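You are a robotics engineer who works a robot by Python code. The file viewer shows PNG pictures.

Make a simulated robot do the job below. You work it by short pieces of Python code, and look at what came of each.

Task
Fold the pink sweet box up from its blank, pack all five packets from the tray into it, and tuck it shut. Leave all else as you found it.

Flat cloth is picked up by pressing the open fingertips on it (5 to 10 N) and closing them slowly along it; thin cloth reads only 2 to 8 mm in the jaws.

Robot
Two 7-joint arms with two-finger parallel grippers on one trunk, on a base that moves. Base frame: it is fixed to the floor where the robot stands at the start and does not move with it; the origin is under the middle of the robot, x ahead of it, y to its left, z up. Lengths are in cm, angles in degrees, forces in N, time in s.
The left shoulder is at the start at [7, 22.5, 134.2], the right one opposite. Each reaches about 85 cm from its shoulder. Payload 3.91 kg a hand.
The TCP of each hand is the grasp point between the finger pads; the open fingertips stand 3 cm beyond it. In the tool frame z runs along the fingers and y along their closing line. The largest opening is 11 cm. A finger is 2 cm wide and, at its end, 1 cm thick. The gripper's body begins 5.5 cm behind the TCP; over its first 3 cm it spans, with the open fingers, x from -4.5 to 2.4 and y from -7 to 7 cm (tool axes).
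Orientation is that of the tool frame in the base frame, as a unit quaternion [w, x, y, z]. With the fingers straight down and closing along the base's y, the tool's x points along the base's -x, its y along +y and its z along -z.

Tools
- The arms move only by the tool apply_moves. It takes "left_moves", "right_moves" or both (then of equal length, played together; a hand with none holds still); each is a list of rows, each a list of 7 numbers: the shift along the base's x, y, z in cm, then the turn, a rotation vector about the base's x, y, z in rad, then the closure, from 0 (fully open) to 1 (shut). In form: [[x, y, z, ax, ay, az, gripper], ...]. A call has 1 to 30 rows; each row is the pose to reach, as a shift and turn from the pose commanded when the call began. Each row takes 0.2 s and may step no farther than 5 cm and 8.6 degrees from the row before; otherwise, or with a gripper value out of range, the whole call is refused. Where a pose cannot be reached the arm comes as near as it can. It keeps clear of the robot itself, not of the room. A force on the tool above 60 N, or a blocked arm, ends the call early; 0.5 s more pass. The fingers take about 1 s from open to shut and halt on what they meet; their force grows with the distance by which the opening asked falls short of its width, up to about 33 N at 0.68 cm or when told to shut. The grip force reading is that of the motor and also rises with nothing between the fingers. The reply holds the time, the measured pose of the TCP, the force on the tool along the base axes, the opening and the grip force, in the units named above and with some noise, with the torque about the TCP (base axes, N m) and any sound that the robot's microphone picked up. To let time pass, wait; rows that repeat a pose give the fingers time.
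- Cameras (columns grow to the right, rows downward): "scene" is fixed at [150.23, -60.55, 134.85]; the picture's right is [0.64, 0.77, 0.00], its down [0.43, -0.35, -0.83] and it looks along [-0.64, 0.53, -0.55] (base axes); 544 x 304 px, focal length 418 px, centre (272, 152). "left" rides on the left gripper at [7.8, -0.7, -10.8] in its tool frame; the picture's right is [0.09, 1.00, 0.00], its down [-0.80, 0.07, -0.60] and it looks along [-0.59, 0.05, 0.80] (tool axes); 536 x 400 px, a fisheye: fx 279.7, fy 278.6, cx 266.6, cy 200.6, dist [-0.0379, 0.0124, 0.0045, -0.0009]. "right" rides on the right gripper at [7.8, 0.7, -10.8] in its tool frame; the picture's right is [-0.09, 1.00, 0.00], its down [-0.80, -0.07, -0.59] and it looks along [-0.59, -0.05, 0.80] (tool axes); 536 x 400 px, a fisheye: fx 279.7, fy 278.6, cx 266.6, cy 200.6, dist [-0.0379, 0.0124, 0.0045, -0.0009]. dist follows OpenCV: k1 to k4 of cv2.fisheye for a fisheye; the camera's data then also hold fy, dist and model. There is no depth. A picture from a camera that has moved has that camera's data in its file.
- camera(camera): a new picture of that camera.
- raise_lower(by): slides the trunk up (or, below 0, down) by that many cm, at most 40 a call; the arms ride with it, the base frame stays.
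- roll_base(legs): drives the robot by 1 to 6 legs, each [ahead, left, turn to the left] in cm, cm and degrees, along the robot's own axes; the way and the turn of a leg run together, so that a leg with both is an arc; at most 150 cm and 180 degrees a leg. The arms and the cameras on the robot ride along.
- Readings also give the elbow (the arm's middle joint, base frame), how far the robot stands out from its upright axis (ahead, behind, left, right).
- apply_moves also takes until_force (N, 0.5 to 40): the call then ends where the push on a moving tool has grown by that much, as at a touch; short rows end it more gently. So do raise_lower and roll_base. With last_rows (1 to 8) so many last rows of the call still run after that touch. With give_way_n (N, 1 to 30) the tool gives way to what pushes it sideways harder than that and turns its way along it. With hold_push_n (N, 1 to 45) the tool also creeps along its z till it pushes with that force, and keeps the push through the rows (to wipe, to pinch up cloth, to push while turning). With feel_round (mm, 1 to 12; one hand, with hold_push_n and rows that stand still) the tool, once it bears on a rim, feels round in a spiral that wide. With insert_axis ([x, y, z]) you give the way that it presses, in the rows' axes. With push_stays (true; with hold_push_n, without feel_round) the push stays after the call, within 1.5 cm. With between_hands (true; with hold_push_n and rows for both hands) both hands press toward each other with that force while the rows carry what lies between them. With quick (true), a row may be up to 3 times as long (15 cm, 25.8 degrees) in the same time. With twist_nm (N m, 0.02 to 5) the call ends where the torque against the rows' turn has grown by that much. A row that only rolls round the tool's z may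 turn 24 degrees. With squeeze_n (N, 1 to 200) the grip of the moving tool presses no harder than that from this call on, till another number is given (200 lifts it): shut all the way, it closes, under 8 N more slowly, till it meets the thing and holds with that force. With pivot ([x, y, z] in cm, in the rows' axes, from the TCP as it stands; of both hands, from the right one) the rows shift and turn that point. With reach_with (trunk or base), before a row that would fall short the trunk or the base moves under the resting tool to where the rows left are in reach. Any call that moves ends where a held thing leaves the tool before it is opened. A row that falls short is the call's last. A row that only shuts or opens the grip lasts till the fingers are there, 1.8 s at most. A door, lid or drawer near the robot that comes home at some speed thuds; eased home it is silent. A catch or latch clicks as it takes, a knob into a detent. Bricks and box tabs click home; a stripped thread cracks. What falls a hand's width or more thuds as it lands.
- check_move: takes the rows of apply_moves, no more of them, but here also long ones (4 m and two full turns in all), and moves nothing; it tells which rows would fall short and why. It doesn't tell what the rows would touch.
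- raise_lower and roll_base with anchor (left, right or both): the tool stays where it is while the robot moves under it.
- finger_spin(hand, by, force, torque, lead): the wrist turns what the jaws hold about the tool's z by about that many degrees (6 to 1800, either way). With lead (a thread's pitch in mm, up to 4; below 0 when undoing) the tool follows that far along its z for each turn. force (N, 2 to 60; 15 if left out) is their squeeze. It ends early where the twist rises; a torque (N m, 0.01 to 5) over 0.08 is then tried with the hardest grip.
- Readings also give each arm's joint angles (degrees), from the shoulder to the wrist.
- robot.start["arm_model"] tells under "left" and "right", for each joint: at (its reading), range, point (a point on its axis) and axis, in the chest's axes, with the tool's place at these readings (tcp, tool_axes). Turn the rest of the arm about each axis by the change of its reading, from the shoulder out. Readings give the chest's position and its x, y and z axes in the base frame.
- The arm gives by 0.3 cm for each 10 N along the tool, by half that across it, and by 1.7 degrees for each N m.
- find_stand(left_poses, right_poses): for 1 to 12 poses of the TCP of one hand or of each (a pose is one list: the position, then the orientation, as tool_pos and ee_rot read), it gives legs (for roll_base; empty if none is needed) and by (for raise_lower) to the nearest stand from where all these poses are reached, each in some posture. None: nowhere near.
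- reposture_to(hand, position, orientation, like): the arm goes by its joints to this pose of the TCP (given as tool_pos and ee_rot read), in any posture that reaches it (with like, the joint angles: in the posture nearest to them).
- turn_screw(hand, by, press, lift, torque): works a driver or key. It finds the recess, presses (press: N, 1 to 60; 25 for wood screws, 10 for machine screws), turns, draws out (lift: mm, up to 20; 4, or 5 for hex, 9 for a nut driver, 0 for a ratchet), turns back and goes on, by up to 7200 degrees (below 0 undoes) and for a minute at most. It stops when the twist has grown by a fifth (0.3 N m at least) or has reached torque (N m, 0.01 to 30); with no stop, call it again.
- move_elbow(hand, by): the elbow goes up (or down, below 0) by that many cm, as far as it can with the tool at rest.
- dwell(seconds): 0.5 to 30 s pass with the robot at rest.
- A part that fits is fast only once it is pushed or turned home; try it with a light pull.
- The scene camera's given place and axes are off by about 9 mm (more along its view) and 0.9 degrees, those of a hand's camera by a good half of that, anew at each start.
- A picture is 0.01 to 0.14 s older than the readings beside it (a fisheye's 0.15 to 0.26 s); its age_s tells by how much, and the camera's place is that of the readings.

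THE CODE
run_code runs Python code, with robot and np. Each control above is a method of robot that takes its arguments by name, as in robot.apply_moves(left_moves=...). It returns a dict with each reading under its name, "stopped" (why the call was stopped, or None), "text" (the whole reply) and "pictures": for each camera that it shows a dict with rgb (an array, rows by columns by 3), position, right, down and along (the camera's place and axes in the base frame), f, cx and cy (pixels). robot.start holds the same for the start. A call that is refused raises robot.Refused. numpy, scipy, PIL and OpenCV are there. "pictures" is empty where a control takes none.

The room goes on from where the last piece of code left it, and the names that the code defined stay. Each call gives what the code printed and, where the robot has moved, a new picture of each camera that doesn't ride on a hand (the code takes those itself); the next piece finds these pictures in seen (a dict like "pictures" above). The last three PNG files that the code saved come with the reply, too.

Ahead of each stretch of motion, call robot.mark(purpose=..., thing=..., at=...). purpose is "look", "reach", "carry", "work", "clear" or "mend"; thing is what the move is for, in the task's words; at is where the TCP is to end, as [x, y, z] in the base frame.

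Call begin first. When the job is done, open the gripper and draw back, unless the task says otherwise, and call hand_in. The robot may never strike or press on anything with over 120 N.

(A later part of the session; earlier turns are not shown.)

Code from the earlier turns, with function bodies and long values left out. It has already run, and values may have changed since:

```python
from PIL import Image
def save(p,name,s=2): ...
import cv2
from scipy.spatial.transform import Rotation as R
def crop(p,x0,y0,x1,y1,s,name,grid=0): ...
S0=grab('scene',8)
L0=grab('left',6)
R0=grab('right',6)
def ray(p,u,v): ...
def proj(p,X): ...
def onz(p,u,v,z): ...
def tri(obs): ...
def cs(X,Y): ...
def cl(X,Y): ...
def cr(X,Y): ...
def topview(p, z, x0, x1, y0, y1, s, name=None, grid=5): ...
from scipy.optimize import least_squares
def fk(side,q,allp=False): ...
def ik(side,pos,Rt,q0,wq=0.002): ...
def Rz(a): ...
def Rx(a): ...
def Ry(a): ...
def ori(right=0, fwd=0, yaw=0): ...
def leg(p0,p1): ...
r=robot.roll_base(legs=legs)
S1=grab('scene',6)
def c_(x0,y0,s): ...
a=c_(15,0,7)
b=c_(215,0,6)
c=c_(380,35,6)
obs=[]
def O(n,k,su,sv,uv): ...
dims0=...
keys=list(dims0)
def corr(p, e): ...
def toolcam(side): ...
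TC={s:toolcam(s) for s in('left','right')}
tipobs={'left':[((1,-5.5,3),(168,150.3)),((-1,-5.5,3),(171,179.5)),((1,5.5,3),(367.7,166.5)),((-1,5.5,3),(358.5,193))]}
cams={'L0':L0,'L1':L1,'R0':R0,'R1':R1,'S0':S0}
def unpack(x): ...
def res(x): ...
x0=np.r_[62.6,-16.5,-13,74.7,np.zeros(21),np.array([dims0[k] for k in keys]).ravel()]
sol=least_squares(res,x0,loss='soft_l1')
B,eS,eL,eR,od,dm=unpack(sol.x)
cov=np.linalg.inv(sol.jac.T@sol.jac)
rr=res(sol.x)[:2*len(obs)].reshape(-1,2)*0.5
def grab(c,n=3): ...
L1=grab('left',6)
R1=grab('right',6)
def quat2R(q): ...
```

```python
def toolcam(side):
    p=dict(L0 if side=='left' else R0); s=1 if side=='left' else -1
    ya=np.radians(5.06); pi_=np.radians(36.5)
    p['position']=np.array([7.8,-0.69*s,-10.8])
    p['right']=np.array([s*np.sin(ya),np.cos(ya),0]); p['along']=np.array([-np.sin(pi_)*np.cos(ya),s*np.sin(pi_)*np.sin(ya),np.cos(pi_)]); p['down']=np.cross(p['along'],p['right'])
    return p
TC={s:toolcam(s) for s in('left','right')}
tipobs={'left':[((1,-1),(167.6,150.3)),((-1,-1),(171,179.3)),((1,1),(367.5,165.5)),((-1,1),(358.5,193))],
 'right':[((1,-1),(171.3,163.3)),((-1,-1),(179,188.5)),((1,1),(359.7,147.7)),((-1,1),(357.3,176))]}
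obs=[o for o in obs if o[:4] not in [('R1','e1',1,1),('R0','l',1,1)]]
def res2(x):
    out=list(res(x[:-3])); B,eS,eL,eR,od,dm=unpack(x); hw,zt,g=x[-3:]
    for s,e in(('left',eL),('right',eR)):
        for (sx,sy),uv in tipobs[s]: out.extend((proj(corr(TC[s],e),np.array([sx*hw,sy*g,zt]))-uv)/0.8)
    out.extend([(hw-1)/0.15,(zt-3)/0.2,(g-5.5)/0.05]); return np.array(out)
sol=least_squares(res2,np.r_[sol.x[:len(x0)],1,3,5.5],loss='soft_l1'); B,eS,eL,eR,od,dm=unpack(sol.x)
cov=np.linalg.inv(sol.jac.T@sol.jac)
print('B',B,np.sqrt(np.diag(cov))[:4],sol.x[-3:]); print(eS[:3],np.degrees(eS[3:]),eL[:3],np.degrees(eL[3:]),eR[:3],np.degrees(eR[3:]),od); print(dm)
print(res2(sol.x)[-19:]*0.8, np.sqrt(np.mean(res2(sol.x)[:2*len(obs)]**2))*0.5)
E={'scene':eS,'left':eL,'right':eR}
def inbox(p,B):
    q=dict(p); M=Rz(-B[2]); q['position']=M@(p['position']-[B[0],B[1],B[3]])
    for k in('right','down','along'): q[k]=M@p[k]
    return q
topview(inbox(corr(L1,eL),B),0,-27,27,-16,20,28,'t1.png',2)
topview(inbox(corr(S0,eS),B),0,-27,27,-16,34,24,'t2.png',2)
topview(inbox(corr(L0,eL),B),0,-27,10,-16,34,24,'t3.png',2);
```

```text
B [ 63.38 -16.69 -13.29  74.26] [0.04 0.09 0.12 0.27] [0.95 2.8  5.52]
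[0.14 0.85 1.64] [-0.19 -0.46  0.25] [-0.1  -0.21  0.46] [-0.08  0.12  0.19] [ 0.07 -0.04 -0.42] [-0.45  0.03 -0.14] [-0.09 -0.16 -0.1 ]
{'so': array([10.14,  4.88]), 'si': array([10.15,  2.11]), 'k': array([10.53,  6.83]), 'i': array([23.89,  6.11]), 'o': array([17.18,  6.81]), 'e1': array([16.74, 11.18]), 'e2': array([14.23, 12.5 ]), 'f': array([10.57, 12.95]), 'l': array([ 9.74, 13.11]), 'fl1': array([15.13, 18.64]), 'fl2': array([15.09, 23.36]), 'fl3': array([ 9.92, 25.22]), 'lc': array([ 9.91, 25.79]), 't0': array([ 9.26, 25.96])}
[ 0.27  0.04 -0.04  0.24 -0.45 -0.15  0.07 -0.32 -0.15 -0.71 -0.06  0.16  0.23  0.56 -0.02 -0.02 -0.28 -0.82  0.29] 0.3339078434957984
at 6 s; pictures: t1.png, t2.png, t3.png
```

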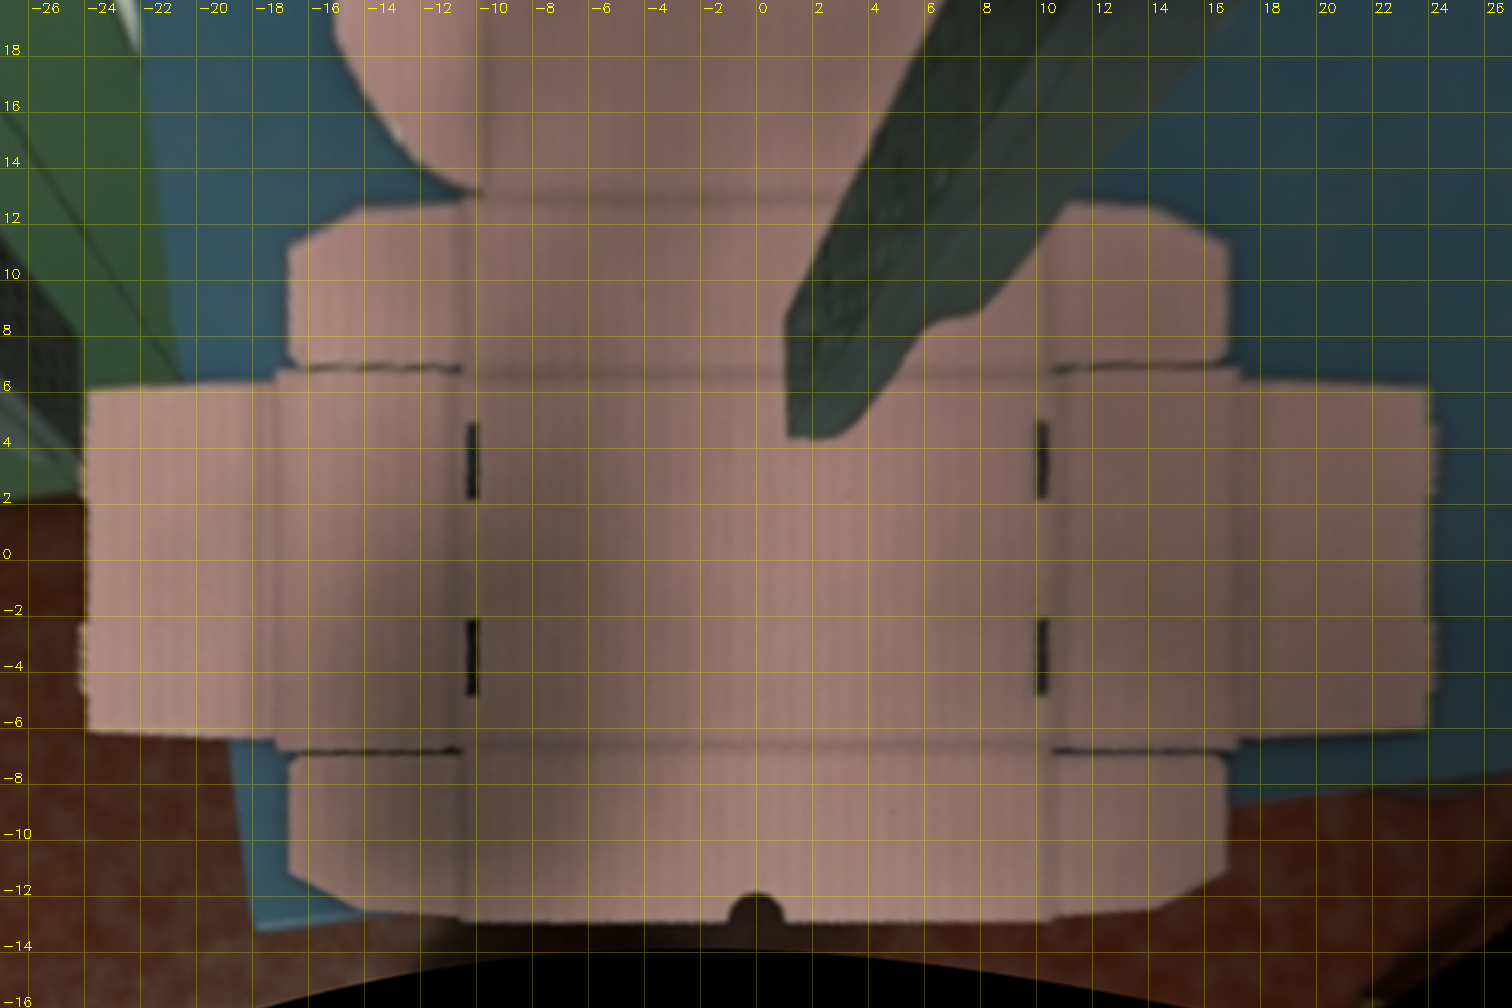

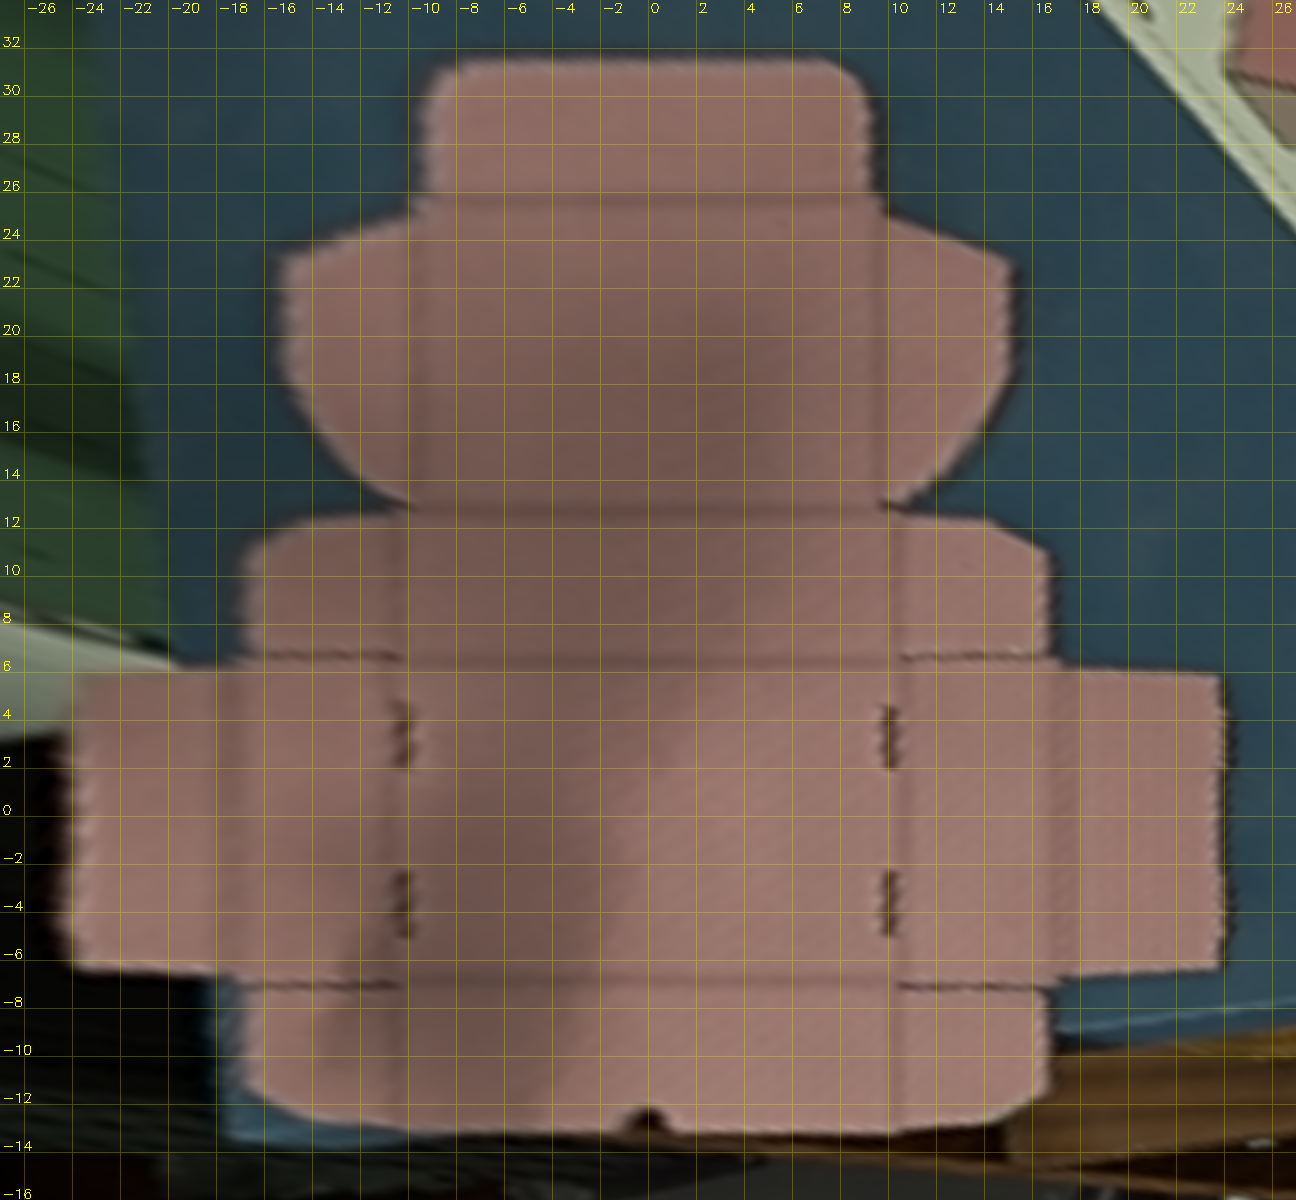

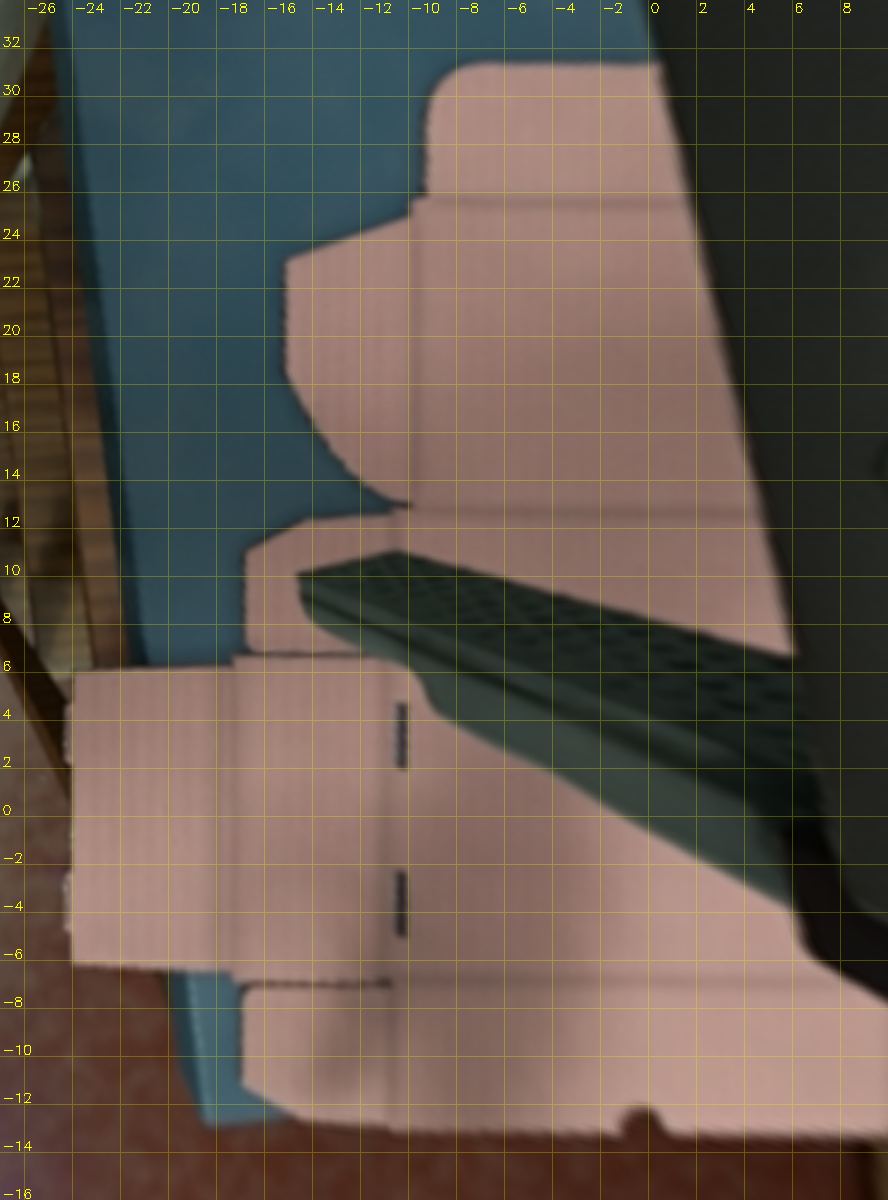

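```python
def tcp(side,p=None):
    if p is None: p=robot.camera(camera=side)['pictures'][side]
    Mc=np.array([p['right'],p['down'],p['along']]).T; t=TC[side]; Mt=np.array([t['right'],t['down'],t['along']]).T
    Rt=R.from_matrix(Mc@Mt.T).as_matrix(); return p['position']-Rt@t['position'],Rt
cl_=corr(TC['left'],eL)
for uv in [(167.6,150.3),(158,150),(152,153),(143,167),(137,175),(125,177),(108,202),(87,233)]:
    d=ray(cl_,*uv); print(uv,cl_['position']+d*(0.95-cl_['position'][0])/d[0])
def boxpts(x,y,z): return np.array([[a,b,c] for a in x for b in y for c in z],float)
def handboxes(g):
    h=g/2; L=[]
    for s in(-1,1):
        L.append(('tip',(-0.97,0.97),sorted((s*h,s*(h+1.0))),(0.3,2.9)))
        L.append(('fing',(-0.97,0.97),sorted((s*h,s*(h+1.5))),(-5.5,0.3)))
        L.append(('carr',(-1.5,1.5),sorted((s*h,s*(h+1.6))),(-7.5,-5.5)))
    L+= [('body',(-2.4,2.4),(-5.6,5.6),(-11.5,-5.5)),('motor',(-4.5,-2.4),(-2.2,2.2),(-10.5,-5.8)),('flange',(-3.8,3.8),(-3.8,3.8),(-15,-11.5)),('wrist',(-4.5,4.5),(-4.5,4.5),(-23.5,-15)),('cam',(3,10.5),(-2.6,2.6),(-14,-9.5))]
    return L
EDG=[(0,1),(2,3),(4,5),(6,7),(0,2),(1,3),(4,6),(5,7),(0,4),(1,5),(2,6),(3,7)]
def overlay(p,x0,y0,x1,y1,s,name,polys=(),segs=()):
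    im=cv2.resize(p['rgb'][y0:y1,x0:x1],None,fx=s,fy=s,interpolation=cv2.INTER_CUBIC)
    im=(255*(im/255.)**0.8).astype(np.uint8)
    sg=list(segs)
    for P_ in polys: sg+=[(P_[i],P_[(i+1)%len(P_)]) for i in range(len(P_))]
    for A,B_ in sg:
        X=np.linspace(A,B_,8); uv=(proj(p,X)-[x0-0.5,y0-0.5])*s
        cv2.polylines(im,[np.round(uv).astype(np.int32)],False,(0,255,0),1,cv2.LINE_AA)
    Image.fromarray(im).save(name)
pos,Rt=tcp('right'); print(pos,tcp('left')[0])
segs=[]
for n,x,y,z in handboxes(11):
    P_=boxpts(x,y,z)@Rt.T+pos; segs+=[(P_[i],P_[j]) for i,j in EDG]
overlay(corr(S1,eS),140,30,290,235,6,'h.png',segs=segs)
```

```text
(167.6, 150.3) [ 0.95 -5.53  2.79]
(158, 150) [ 0.95 -6.1   2.8 ]
(152, 153) [ 0.95 -6.33  2.42]
(143, 167) [ 0.95 -6.27  0.91]
(137, 175) [ 0.95 -6.3   0.15]
(125, 177) [ 0.95 -6.86 -0.07]
(108, 202) [ 0.95 -6.84 -2.04]
(87, 233) [ 0.95 -6.9  -3.99]
[ 99.02 -28.73  87.2 ] [ 52.65 -17.95  93.9 ]
at 6 s; pictures: h.png
```

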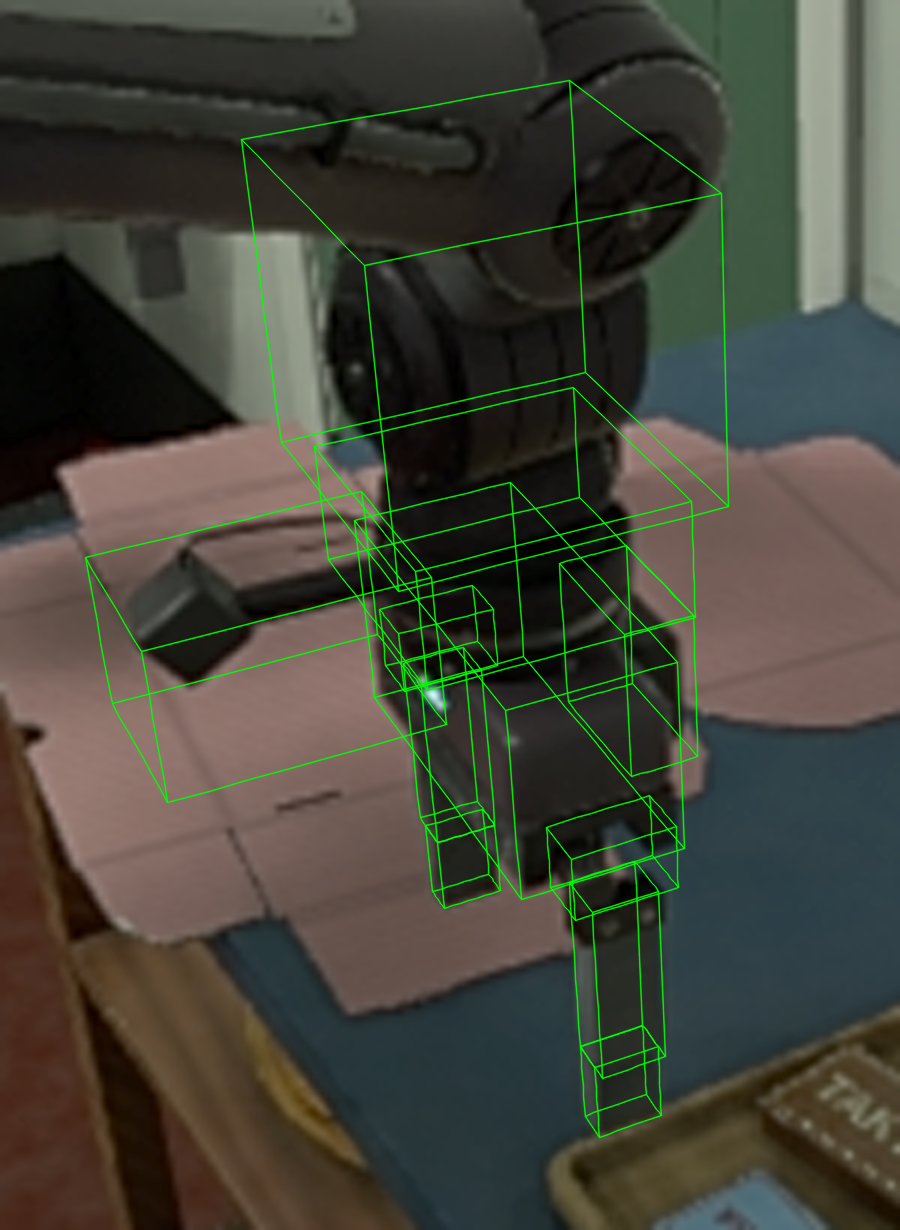

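```python
from scipy.interpolate import PchipInterpolator, CubicSpline
from matplotlib.path import Path as MPath
```

```text
Traceback (most recent call last):
  File "code14", line 3, in <module>
    from matplotlib.path import Path as MPath
ModuleNotFoundError: No module named 'matplotlib'
at 6 s; pictures: none, as the robot has not moved
```

```python
from scipy.interpolate import PchipInterpolator, CubicSpline
BX=np.array(B)  # x,y,theta,z(top of card)
def b2w(p): return Rz(BX[2])@np.asarray(p,float)+[BX[0],BX[1],BX[3]]
def w2b(p): return Rz(-BX[2])@(np.asarray(p,float)-[BX[0],BX[1],BX[3]])
TIP=2.9
def handboxes(g):
    h=g/2; L=[]
    for s in(-1,1):
        L.append(('tip%+d'%s,(-0.97,0.97),sorted((s*h,s*(h+0.85))),(0.1,TIP)))
        L.append(('fing%+d'%s,(-0.97,0.97),sorted((s*h,s*(h+1.4))),(-5.5,0.1)))
        L.append(('carr%+d'%s,(-1.3,1.3),sorted((s*h,s*(h+1.6))),(-7.5,-4.2)))
    L+= [('body',(-2.4,2.4),(-5.6,5.6),(-11.5,-5.5)),('motor',(-4.5,-2.4),(-2.2,2.2),(-10.5,-5.8)),('flange',(-3.6,3.6),(-3.6,3.6),(-15,-11.5)),('wrist',(-4.3,4.3),(-4.3,4.3),(-23.5,-15)),('cam',(3,10.3),(-2.4,2.4),(-13.8,-9.7))]
    return L
# ---- box model: panels as polygons in the flat blank, folded about hinges
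HU,HV,HH=10.8,6.68,6.27
def panels(A):
    out={}
    def T(p,ax,a):
        M=np.eye(4); Rm=R.from_rotvec(np.array(ax,float)*np.radians(a)).as_matrix(); M[:3,:3]=Rm; p=np.array(p,float)+[0,0,-0.1]; M[:3,3]=p-Rm@p; return M
    def add(n,M,poly): out[n]=(M,np.array(poly,float))
    g=lambda k:A.get(k,0)
    add('base',np.eye(4),[(-HU,-HV),(HU,-HV),(HU,HV),(-HU,HV)])
    MF=T((0,-HV,0),(-1,0,0),g('F')); add('F',MF,[(-10.5,-HV),(10.5,-HV),(10.5,-12.95),(-10.5,-12.95)])
    MB=T((0,HV,0),(1,0,0),g('B')); add('B',MB,[(-10.5,HV),(10.5,HV),(10.5,12.95),(-10.5,12.95)])
    ML=MB@T((0,12.95,0),(1,0,0),g('L')); add('L',ML,[(-9.7,12.95),(9.7,12.95),(9.7,25.75),(-9.7,25.75)])
    MT=ML@T((0,25.75,0),(1,0,0),g('T')); add('T',MT,[(-9.26,25.75),(9.26,25.75),(9.26,29.8),(8.7,31),(7.5,31.55),(-7.5,31.55),(-8.7,31),(-9.26,29.8)])
    for s,n in((1,'r'),(-1,'l')):
        for sv,M0,m in((-1,MF,'F'),(1,MB,'B')):
            add('E'+m+n,M0@T((s*10.5,0,0),(0,-s,0),g('E'+m+n)),[(s*10.5,sv*6.93),(s*16.75,sv*6.95),(s*16.75,sv*11.18),(s*14.23,sv*12.5),(s*10.5,sv*12.75)])
        MO=T((s*HU,0,0),(0,-s,0),g('O'+n)); add('O'+n,MO,[(s*HU,-6.8),(s*17.1,-6.8),(s*17.1,6.8),(s*HU,6.8)])
        MS=MO@T((s*17.1,0,0),(0,-s,0),g('S'+n)); add('S'+n,MS,[(s*17.1,-6.45),(s*17.75,-6.45),(s*17.75,6.45),(s*17.1,6.45)])
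        MI=MS@T((s*17.75,0,0),(0,-s,0),g('I'+n)); add('I'+n,MI,[(s*17.75,-6.42),(s*23.9,-6.11),(s*23.9,6.11),(s*17.75,6.42)])
        add('D'+n,ML@T((s*9.7,0,0),(0,-s,0),g('D'+n)),[(s*9.7,13.15),(s*11.5,13.7),(s*13.2,15.3),(s*14.4,17),(s*15.12,18.64),(s*15.1,23.36),(s*9.7,25.25)])
    return out
def ppoly(A,skip=(),w=-0.1):
    return {k:(np.c_[P_,np.full(len(P_),w),np.ones(len(P_))]@M.T)[:,:3] for k,(M,P_) in panels(A).items() if k not in skip}
def ppt(A,k,u,v,w=-0.1): return (panels(A)[k][0]@np.array([u,v,w,1.]))[:3]
_smp={}
def psample(A):
    out={}
    for k,(M,P_) in panels(A).items():
        if k not in _smp:
            lo,hi=P_.min(0),P_.max(0); G=np.array([(a,b) for a in np.arange(lo[0],hi[0],0.6) for b in np.arange(lo[1],hi[1],0.6)])
            c=P_.astype(np.float32); G=G[[cv2.pointPolygonTest(c,(float(a),float(b)),False)>=0 for a,b in G]]
            Ed=np.vstack([np.linspace(P_[i],P_[(i+1)%len(P_)],int(np.linalg.norm(P_[i]-P_[(i+1)%len(P_)])/0.3)+2) for i in range(len(P_))])
            G=np.vstack([G,Ed]); _smp[k]=np.c_[G,np.full(len(G),-0.1),np.ones(len(G))]
        out[k]=(_smp[k]@M.T)[:,:3]
    return out
def sdist(X,pos,Rt,g):
    Y=(X-pos)@Rt; out={}
    for n,x,y,z in handboxes(g):
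        lo=np.array([x[0],y[0],z[0]]);hi=np.array([x[1],y[1],z[1]]); q=np.maximum(lo-Y,Y-hi)
        out[n]=(np.linalg.norm(np.maximum(q,0),axis=1)+np.minimum(q.max(1),0)).min()
    return out
def handpts(pos,Rt,g):
    L=[]
    for n,x,y,z in handboxes(g):
        P_=boxpts(x,y,z); L+=[np.linspace(P_[i],P_[j],6) for i,j in EDG]
    return np.vstack(L)@Rt.T+pos
TABLE=np.array([[41.9,-25.7],[142,-36.0],[148,19],[46.5,29]],np.float32)
def clear(pose,A,other=None,lim=1.0,skip=()):
    pos,Rt,g=pose; o=[]
    for k,X in psample(A).items():
        if k in skip: continue
        d=sdist(X,pos,Rt,g); n=min(d,key=d.get)
        if d[n]-0.1<lim: o.append('%s/%s %.1f'%(k,n,d[n]-0.1))
    H=handpts(pos,Rt,g); low=H[H[:,2]<lim]
    zs=[p[2]+0.2 for p in low if cv2.pointPolygonTest(TABLE,tuple(float(t) for t in b2w(p)[:2]),False)>=0]
    if zs and min(zs)<lim: o.append('table %.1f'%min(zs))
    if other is not None:
        d=sdist(handpts(*other),pos,Rt,g); n=min(d,key=d.get)
        if d[n]<lim+3: o.append('hand/%s %.1f'%(n,d[n]))
    return o
# ---- poses (box frame): (tcp, R, gap)
def pose(pt,Rt,g=0,at=(0,0,TIP)): return (np.asarray(pt,float)-Rt@np.array(at,float),Rt,g)
CMD={}; GAP={'left':11.,'right':11.}
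def sync(side): CMD[side]=tcp(side)
sync('left');sync('right')
def cur(side): return (w2b(CMD[side][0]),Rz(-BX[2])@CMD[side][1],GAP[side])
def meas(side):
    p,Rt=tcp(side); return (w2b(p),Rz(-BX[2])@Rt,GAP[side])
def path(p0,wps,v=3.0,w=6.5,n=None,ease=True):
    P_=[p0]+list(wps); R0_=p0[1]
    rv=[np.zeros(3)]+[R.from_matrix(p[1]@R0_.T).as_rotvec() for p in P_[1:]]
    Y=np.array([np.r_[p[0],r_,p[2]] for p,r_ in zip(P_,rv)])
    seg=[max(np.linalg.norm(P_[i+1][0]-P_[i][0])/v,np.degrees(R.from_matrix(P_[i+1][1]@P_[i][1].T).magnitude())/w,abs(P_[i+1][2]-P_[i][2])/2.2,1e-3) for i in range(len(P_)-1)]
    t=np.r_[0,np.cumsum(seg)]; f=PchipInterpolator(t,Y)
    if n is None: n=max(1,int(np.ceil(t[-1]+(1.2 if ease else 0))))
    s=np.arange(1,n+1)/n
    if ease and n>3:
        vel=np.ones(n); vel[0]=vel[-1]=0.4; s=np.cumsum(vel)/vel.sum()
    return [(y[:3],R.from_rotvec(y[3:6]).as_matrix()@R0_,float(np.clip(y[6],0,11))) for y in f(s*t[-1])]
def rows(side,ps):
    p0,R0_=CMD[side]
    return [[float(a) for a in np.r_[b2w(p)-p0,R.from_matrix(Rz(BX[2])@Rt@R0_.T).as_rotvec(),np.clip(1-g/11,0,1)]] for p,Rt,g in ps]
def brief(r):
    o='t=%.1f stopped=%s'%(r['clock'],r['stopped'])
    for s in('left','right'):
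        Rt=Rz(-BX[2])@quat2R(r[s+'_ee_rot'])
        o+='\n %s tip %s F %s gap %.2f grip %.1f q %s'%(s,w2b(r[s+'_tool_pos'])+TIP*Rt[:,2],Rz(-BX[2])@np.array(r[s+'_contact_force']),r[s+'_finger_gap'],r[s+'_grasp_force'],np.round(r[s+'_joint angles']).astype(int))
    known=('clock','left_tool','right_tool','left_ee','right_ee','left_contact_force:','right_contact_force:','left_wrist','right_wrist','left_fing','right_fing','left_grasp','right_grasp','left_joint','right_joint','left_elbow','right_elbow','trunk tr','robot x','stands','chest axes')
    for l in r['text'].split('\n'):
        if not l.startswith(known): o+='\n | '+l
    print(o)
LAST={}
def go(left=None,right=None,show=True,**kw):
    a={}
    if left is not None and right is not None:
        n=max(len(left),len(right)); left=left+[left[-1]]*(n-len(left)); right=right+[right[-1]]*(n-len(right))
    for s,ps in(('left',left),('right',right)):
        if ps is not None: a[s+'_moves']=rows(s,ps)
    r=robot.apply_moves(**a,**kw); LAST['r']=r
    for s,ps in(('left',left),('right',right)):
        if ps is None: continue
        GAP[s]=ps[-1][2]; tgt=(b2w(ps[-1][0]),Rz(BX[2])@ps[-1][1]); m=tcp(s)
        if r['stopped'] or 'hold_push_n' in kw or 'give_way_n' in kw: CMD[s]=m
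        else:
            CMD[s]=tgt
            if show: print(' ',s,'off',Rz(-BX[2])@(m[0]-tgt[0]),'%.1f deg'%np.degrees(R.from_matrix(m[1]@tgt[1].T).magnitude()))
    if show: brief(r)
    return r
def chk(left=None,right=None):
    a={}
    if left is not None and right is not None:
        n=max(len(left),len(right)); left=left+[left[-1]]*(n-len(left)); right=right+[right[-1]]*(n-len(right))
    for s,ps in(('left',left),('right',right)):
        if ps is not None: a[s+'_moves']=rows(s,ps)
    print(robot.check_move(**a)['text'])
def mark(purpose,thing,p): robot.mark(purpose=purpose,thing=thing,at=[float(a) for a in b2w(p[0])])
A={}
RH=ori(-25,10); hold_pre=pose((-4.5,-1.5,1.6),RH)
pl=path(cur('left'),[hold_pre])
RF=ori(0,47); cornerF=(-0.97,0,TIP)
f_pre=pose((7.5,-13.8,-2.2),RF,0,cornerF); f0=pose((7.5,-11.6,-2.0),RF,0,cornerF)
pr=path(cur('right'),[pose((22,-13,7),ori(0,22),4),pose((10.5,-16,1.0),ori(0,43),0),f_pre,f0],v=3.5)
pl=path(cur('left'),[hold_pre],n=len(pr))
print(len(pr))
for a_,b_ in zip(pl,pr): print(b_[0],clear(a_,A),clear(b_,A,a_))
chk(pl,pr)
```

```text
13
[36.36 -4.49 12.91] [] []
[33.61 -6.78 12.66] [] []
[30.85 -8.88 12.17] [] []
[ 28.07 -10.77  11.5 ] [] []
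[ 25.28 -12.44  10.7 ] [] []
[ 22.48 -13.87   9.84] [] []
[ 19.58 -15.17   8.79] [] []
[ 16.55 -16.44   7.34] [] []
[ 13.62 -17.45   5.56] [] []
[ 11.01 -17.96   3.57] [] []
[  8.53 -17.56   0.64] [] []
[  7.5  -15.96  -0.92] [] []
[  7.5  -14.38  -0.73] [] ['F/tip-1 0.4']
left hand would fall short: row 6, 7, 8, 9, 10, 11, 12, 13 (row 6: the arm would meet the robot's body; short by 1.3 cm and 2.0 degrees; another posture of the arm reaches the last pose; with reach_with the robot looks for a place from which the rows are in reach)
at 6 s; pictures: scene
```

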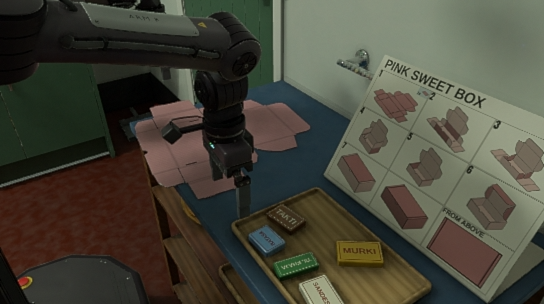

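```python
rr_=r
CH=[np.array(r['chest position']),np.array(r['chest axes']).T]
def ikb(side,p,q0,wq=0.0005):
    pos=CH[1].T@(b2w(p[0])-CH[0]); Rt=CH[1].T@Rz(BX[2])@p[1]
    q,e,mg=ik(side,pos,Rt,np.array(q0,float),wq); P_=fk(side,q,True)[2]
    return q,e,mg,P_[3]
print(fk('left',r['left_joint angles'])[0],CH[1].T@(np.array(r['left_tool_pos'])-CH[0]))
for p in (pose((-6,-2,8),ori(-18,7)),hold_pre,pose((-10,0,2),ori(0,0)),pose((-10,0,13),ori(0,0))):
    for q0,wq in (([20,30,-30,90,-30,-60,50],0.0005),([10,45,-45,90,-40,-40,70],0.01),([10,20,-30,90,-20,-70,50],0.01)):
        print(ikb('left',p,q0,wq))
    print()
print(ikb('right',f0,r['right_joint angles'],0.01))
```

```text
[ 42.97   8.49 -39.97] [ 43.28   8.4  -40.29]
(array([ 36.6 ,  29.29, -62.15,  85.03, -60.27, -31.85, 114.87]), np.float64(0.0009267783930350614), np.float64(23.73472459177225), array([ 23.5 ,  35.83, -21.11]))
(array([ 22.58,  21.14, -39.65,  83.49, -66.82, -45.26, 101.67]), np.float64(0.03483143154139737), np.float64(17.1788927337104), array([ 18.99,  32.32, -25.64]))
(array([  0.07, -10.65,  -1.09,  88.29, -43.46, -79.04,  40.93]), np.float64(0.04241749915036597), np.float64(12.351734240437759), array([  8.7 ,  17.11, -29.45]))

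(array([ 18.95,  19.98, -42.27,  73.07, -48.87, -33.7 ,  83.1 ]), np.float64(0.00034124158937185215), np.float64(35.127129756967406), array([ 17.36,  31.68, -26.6 ]))
(array([ 18.3 ,  19.51, -41.1 ,  73.09, -49.  , -34.37,  82.16]), np.float64(0.018048253315821737), np.float64(35.003492283142876), array([ 17.11,  31.47, -26.77]))
(array([  6.03,   3.7 , -14.02,  73.27, -48.18, -52.  ,  55.42]), np.float64(0.025784759660206796), np.float64(26.701793189145125), array([ 11.75,  24.14, -29.58]))

(array([ 17.95,   3.1 , -22.58,  65.3 , -46.77, -76.74,  64.93]), np.float64(0.0007000458135158909), np.float64(26.100010011756662), array([ 17.66,  23.54, -27.93]))
(array([ 23.45,   6.52, -29.62,  61.68, -58.59, -70.28,  80.83]), np.float64(0.04142976624022254), np.float64(25.412686633633825), array([ 20.16,  25.11, -26.71]))
(array([ 12.97,  -0.1 , -19.5 ,  69.46, -27.11, -80.64,  44.01]), np.float64(0.018296408997494018), np.float64(22.899637788818232), array([ 15.23,  21.97, -28.78]))

(array([  9.74,  -2.33, -22.71,  89.83,  10.03, -99.81,  11.02]), np.float64(0.0010583366361377967), np.float64(15.192141103616095), array([ 13.55,  20.7 , -29.17]))
(array([ 56.91,  21.34, -74.29,  76.34, -84.  , -30.1 , 137.09]), np.float64(0.08708057913156665), np.float64(9.947598300641403e-14), array([ 30.91,  31.83, -15.12]))
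(array([   9.09,   -6.07,  -13.37,   89.17,  -21.66, -100.05,   33.69]), np.float64(0.023290075706781214), np.float64(14.950102319836603), array([ 13.29,  19.06, -29.07]))

(array([ -2.18,  24.68, -77.47,  80.78,  53.57, -32.03,  41.09]), np.float64(0.0869817224584536), np.float64(30.426322214134153), array([  6.03, -33.06, -27.98]))
at 6 s; pictures: none, as the robot has not moved
```

```python
def repost(side,p,like):
    q=R.from_matrix(Rz(BX[2])@p[1]).as_quat()
    r=robot.reposture_to(hand=side,position=[float(a) for a in b2w(p[0])],orientation=[float(a) for a in np.roll(q,1)],like=[float(a) for a in like])
    LAST['r']=r; sync(side); brief(r); print(meas(side)[0]-p[0]); return r
p1=pose((-5.5,-2,8.5),RH,11)
q,e,mg,el=ikb('left',p1,[19,24,-45,80,-50,-34,88],0.005); print(q,e,mg,el)
mark('reach','blank of the pink sweet box',hold_pre)
r=repost('left',p1,q)
L2=grab('left',2); save(L2,'l.png')
pr=path(cur('right'),[pose((22,-13,7),ori(0,22),4),pose((10.5,-16,1.0),ori(0,43),0),f_pre,f0],v=3.5)
pl=path(cur('left'),[hold_pre],n=len(pr))
chk(pl,pr)
```

```text
[ 21.13  26.32 -41.79  87.03 -59.87 -35.56  98.23] 0.002733004381655544 24.130523139398022 [ 17.95  34.8  -25.08]
t=8.8 stopped=None
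 left tip [-5.45 -2.05  8.54] F [0.17 0.14 0.6 ] gap 10.99 grip 0.0 q [ 20  26 -40  88 -61 -37  98]
 right tip [37.27 -3.52  9.95] F [ 0.35  0.7  -1.  ] gap 11.01 grip 0.1 q [ 32  63 -50  86 -72 -22 100]
 | chest position: [51.94, -61.81, 134.23]
[0.09 0.12 0.06]
every row is in reach
at 9 s; pictures: scene, l.png
```

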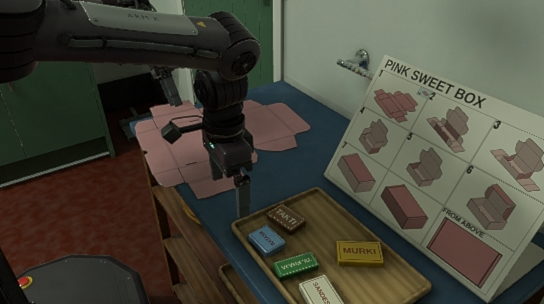

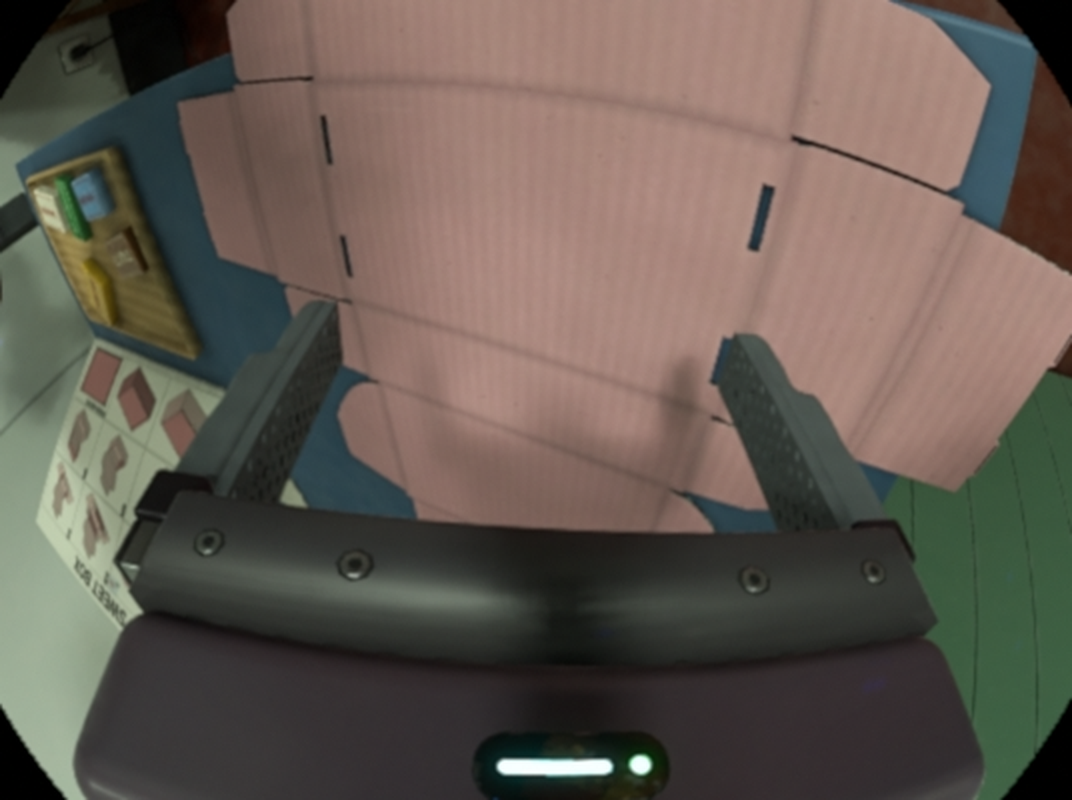

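```python
def camb(side,p=None):
    if p is None: p=grab(side,2)
    return inbox(corr(p,E[side]),BX)
def show(side,name,A_=None,box=None,s=2,p=None,skip=()):
    p=camb(side,p); h,w=p['rgb'].shape[:2]; box=box or (0,0,w,h)
    overlay(p,*box,s,name,polys=list(ppoly(A_,skip,0).values()) if A_ is not None else [])
    return p
show('left','l0.png',{},p=L2)
pr=path(cur('right'),[pose((22,-13,7),ori(0,22),4),pose((10.5,-16,1.0),ori(0,43),0),f_pre],v=3.5)
pl=path(cur('left'),[pose((-5,-1.8,5.5),RH,0),hold_pre],n=len(pr))
mark('reach','front wall of the blank',f_pre)
go(pl,pr)
show('right','r.png',{}); show('left','l.png',{});
```

```text
left off [-0.12 -0.06 -0.12] 0.3 deg
  right off [-0.26  0.    0.05] 0.1 deg
t=12.5 stopped=None
 left tip [-4.65 -1.64  1.46] F [-0.06 -0.63 -0.2 ] gap 0.00 grip 25.4 q [ 20  21 -45  74 -48 -32  86]
 right tip [  7.15 -14.54  -3.05] F [-0.22  0.05  0.5 ] gap 0.00 grip 26.1 q [  6  26 -95  80  61 -39  49]
 | left joints allow a turn about the tool's z of: [320.0, -140.0]
 | right joints allow a turn about the tool's z of: [170.0, -270.0]
 | chest position: [51.8, -61.95, 134.14]
at 13 s; pictures: scene, l0.png, r.png, l.png
```

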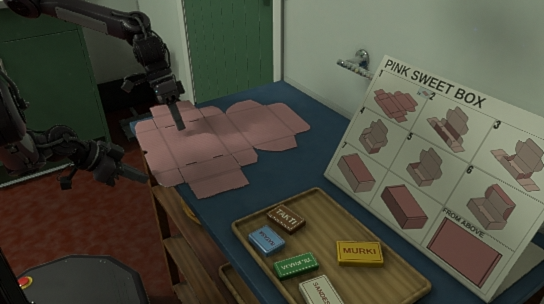

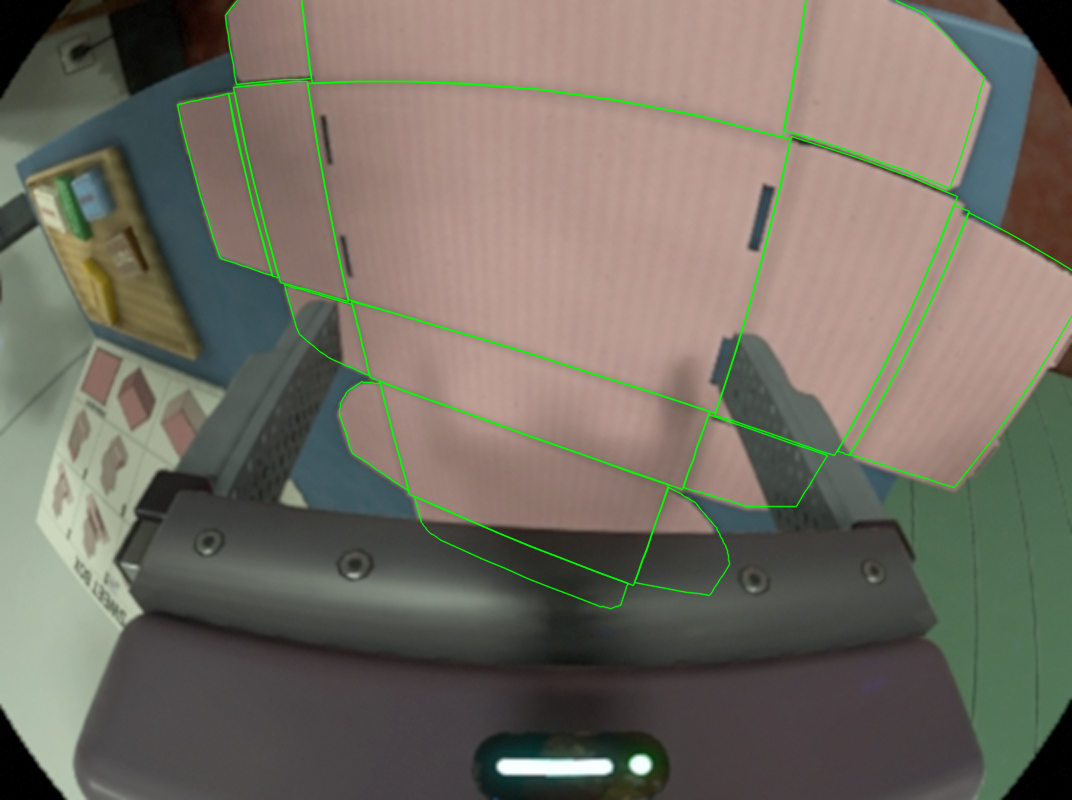

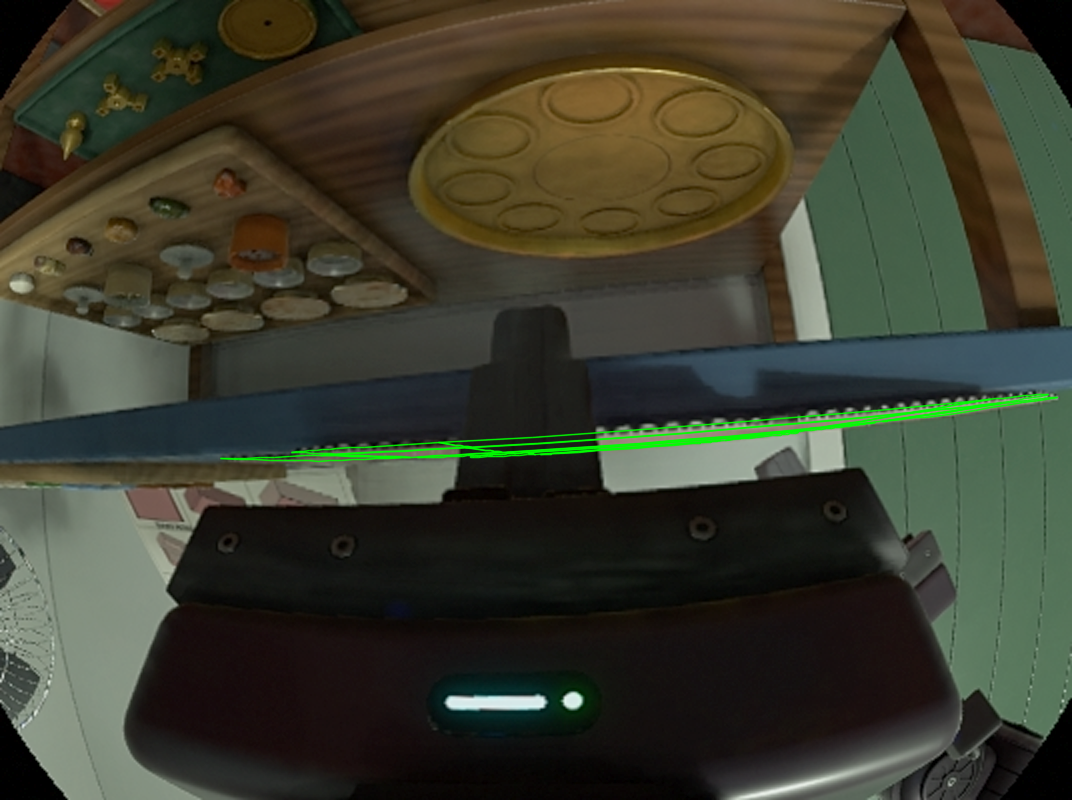

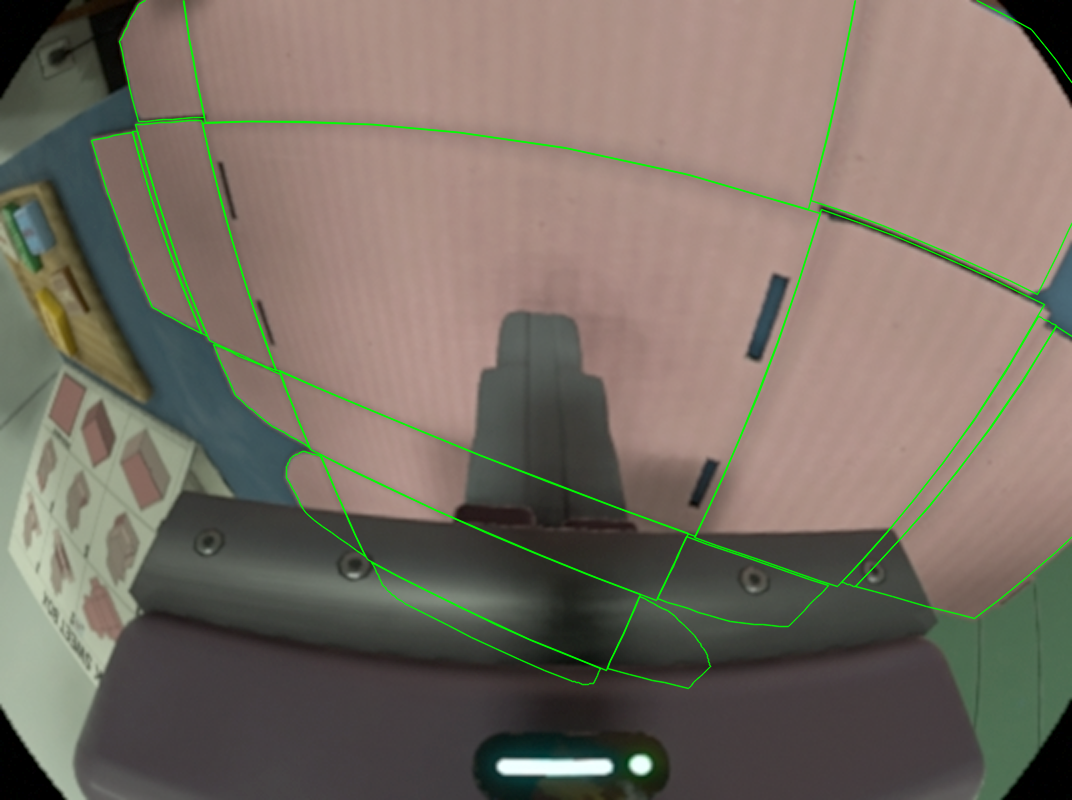

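```python
def shift(p,d,g=None): return (p[0]+np.array(d,float),p[1],p[2] if g is None else g)
def lowest(p):
    H=np.vstack([boxpts(x,y,z) for n,x,y,z in handboxes(p[2])])@p[1].T+p[0]; return H[np.argmin(H[:,2])]
c0=cur('left')
mark('work','base of the blank (hold it down)',shift(c0,(0,0,-1.3)))
r=go([shift(c0,(0,0,-d)) for d in (0.4,0.7,0.9,1.1,1.25,1.4,1.55,1.7,1.85)],until_force=12)
print(r['text']); print(lowest(meas('left')))
```

```text
t=14.8 stopped=stopped in row 9 (left hand): the force on the tool changed by as much as was asked; the commanded pose now lies on the row's line, as far along as the tool got
 left tip [-4.44 -1.58  0.58] F [-0.42 -0.41  2.6 ] gap 0.00 grip 25.6 q [ 20  21 -46  72 -47 -31  84]
 right tip [  7.16 -14.51  -3.04] F [ 1.08 -1.08  0.7 ] gap 0.00 grip 25.7 q [  6  26 -95  80  61 -40  49]
 | left joints allow a turn about the tool's z of: [320.0, -140.0]
 | chest position: [51.8, -61.99, 134.13]
 | stopped in row 9 (left hand): the force on the tool changed by as much as was asked; the commanded pose now lies on the row's line, as far along as the tool got
clock: 14.8
left_tool_pos: [57.38, -17.36, 77.43]
left_ee_rot: [0.202, -0.59, 0.773, -0.119]
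left_contact_force: [-0.5, -0.3, 2.6]
left_wrist_torque: [-0.02, -0.01, 0.01]
left_finger_gap: 0.0
left_grasp_force: 25.6
left_joint angles: [20.2, 20.7, -45.6, 71.5, -46.9, -31.1, 84.0]
left_elbow: [24.19, -38.09, 107.83]
right_tool_pos: [66.52, -34.52, 73.2]
right_ee_rot: [0.314, -0.569, 0.719, 0.247]
right_contact_force: [0.8, -1.3, 0.7]
right_wrist_torque: [0.01, -0.01, 0.04]
right_finger_gap: 0.0
right_grasp_force: 25.7
right_joint angles: [6.3, 25.7, -94.9, 79.5, 61.2, -39.5, 49.3]
right_elbow: [86.67, -59.16, 106.47]
left joints allow a turn about the tool's z of: [320.0, -140.0]
trunk travel left (down, up): [-83.8, 10.2]
robot x, y, heading: [52.19, -62.47, 78.5]
stands out: [49.0, 26.5, 39.8, 40.7]
chest position: [51.8, -61.99, 134.13]
chest axes: [[0.1989, 0.98, -0.0022], [-0.98, 0.1989, 0.0], [0.0004, 0.0022, 1.0]]
stopped in row 9 (left hand): the force on the tool changed by as much as was asked; the commanded pose now lies on the row's line, as far along as the tool got
[-5.26 -2.36  0.06]
at 15 s; pictures: scene
```

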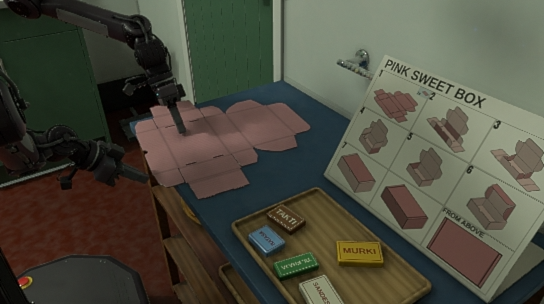

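```python
BX[3]+=0.1
def frontc(th,r_): 
    t=np.radians(th); return np.array([7.3,-HV-r_*np.cos(t)-0.1*np.sin(t),-0.1+r_*np.sin(t)-0.1*np.cos(t)])
ph=np.radians(43)
cs_=[np.array([7.4,-12.6,-2.2]),np.array([7.3,-11.7,-1.9])]
for th in (0,8,17,26,35,43): cs_.append(frontc(th,6.27)+1.8*np.array([0,np.cos(ph),-np.sin(ph)]))
for th in (52,61,70,79,88,96,103,109,112): cs_.append(frontc(th,4.47+0.3*(th-43)/70))
pr=[pose(c,RF,0,cornerF) for c in cs_]; pr+=[pr[-1]]*2
c0=cur('left'); HOLD=shift(c0,(0,0,-0.45))
pl=[shift(c0,(0,0,-0.25)),HOLD]
print(clear(pr[-1],{'F':112},HOLD),clear(HOLD,{'F':112}))
chk(pl,pr)
mark('work','front wall of the pink sweet box',pr[-1])
r=go(pl,pr)
show('right','r.png',{'F':112}); show('left','l.png',{'F':112});
```

```text
['F/tip-1 0.1'] ['base/tip+1 -0.2', 'F/body 0.2', 'EFl/body -0.5', 'table -0.3']
every row is in reach
  left off [-0.04  0.22  0.33] 0.7 deg
  right off [-0.15 -0.33 -0.  ] 0.3 deg
t=18.6 stopped=None
 left tip [-4.57 -1.19  0.41] F [-1.86  4.39  9.6 ] gap 0.00 grip 26.1 q [ 20  21 -46  71 -46 -31  83]
 right tip [ 7.03 -5.81  3.55] F [ 1.98 -4.46 -1.6 ] gap 0.00 grip 26.2 q [ 13  31 -87  92  52 -48  45]
 | left_mean force: [-0.63, 5.24, 8.69]
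 | right_mean force: [1.94, -4.56, -0.47]
 | left joints allow a turn about the tool's z of: [320.0, -140.0]
 | right joints allow a turn about the tool's z of: [180.0, -340.0]
 | chest position: [51.76, -61.92, 134.42]
at 19 s; pictures: scene, r.png, l.png
```

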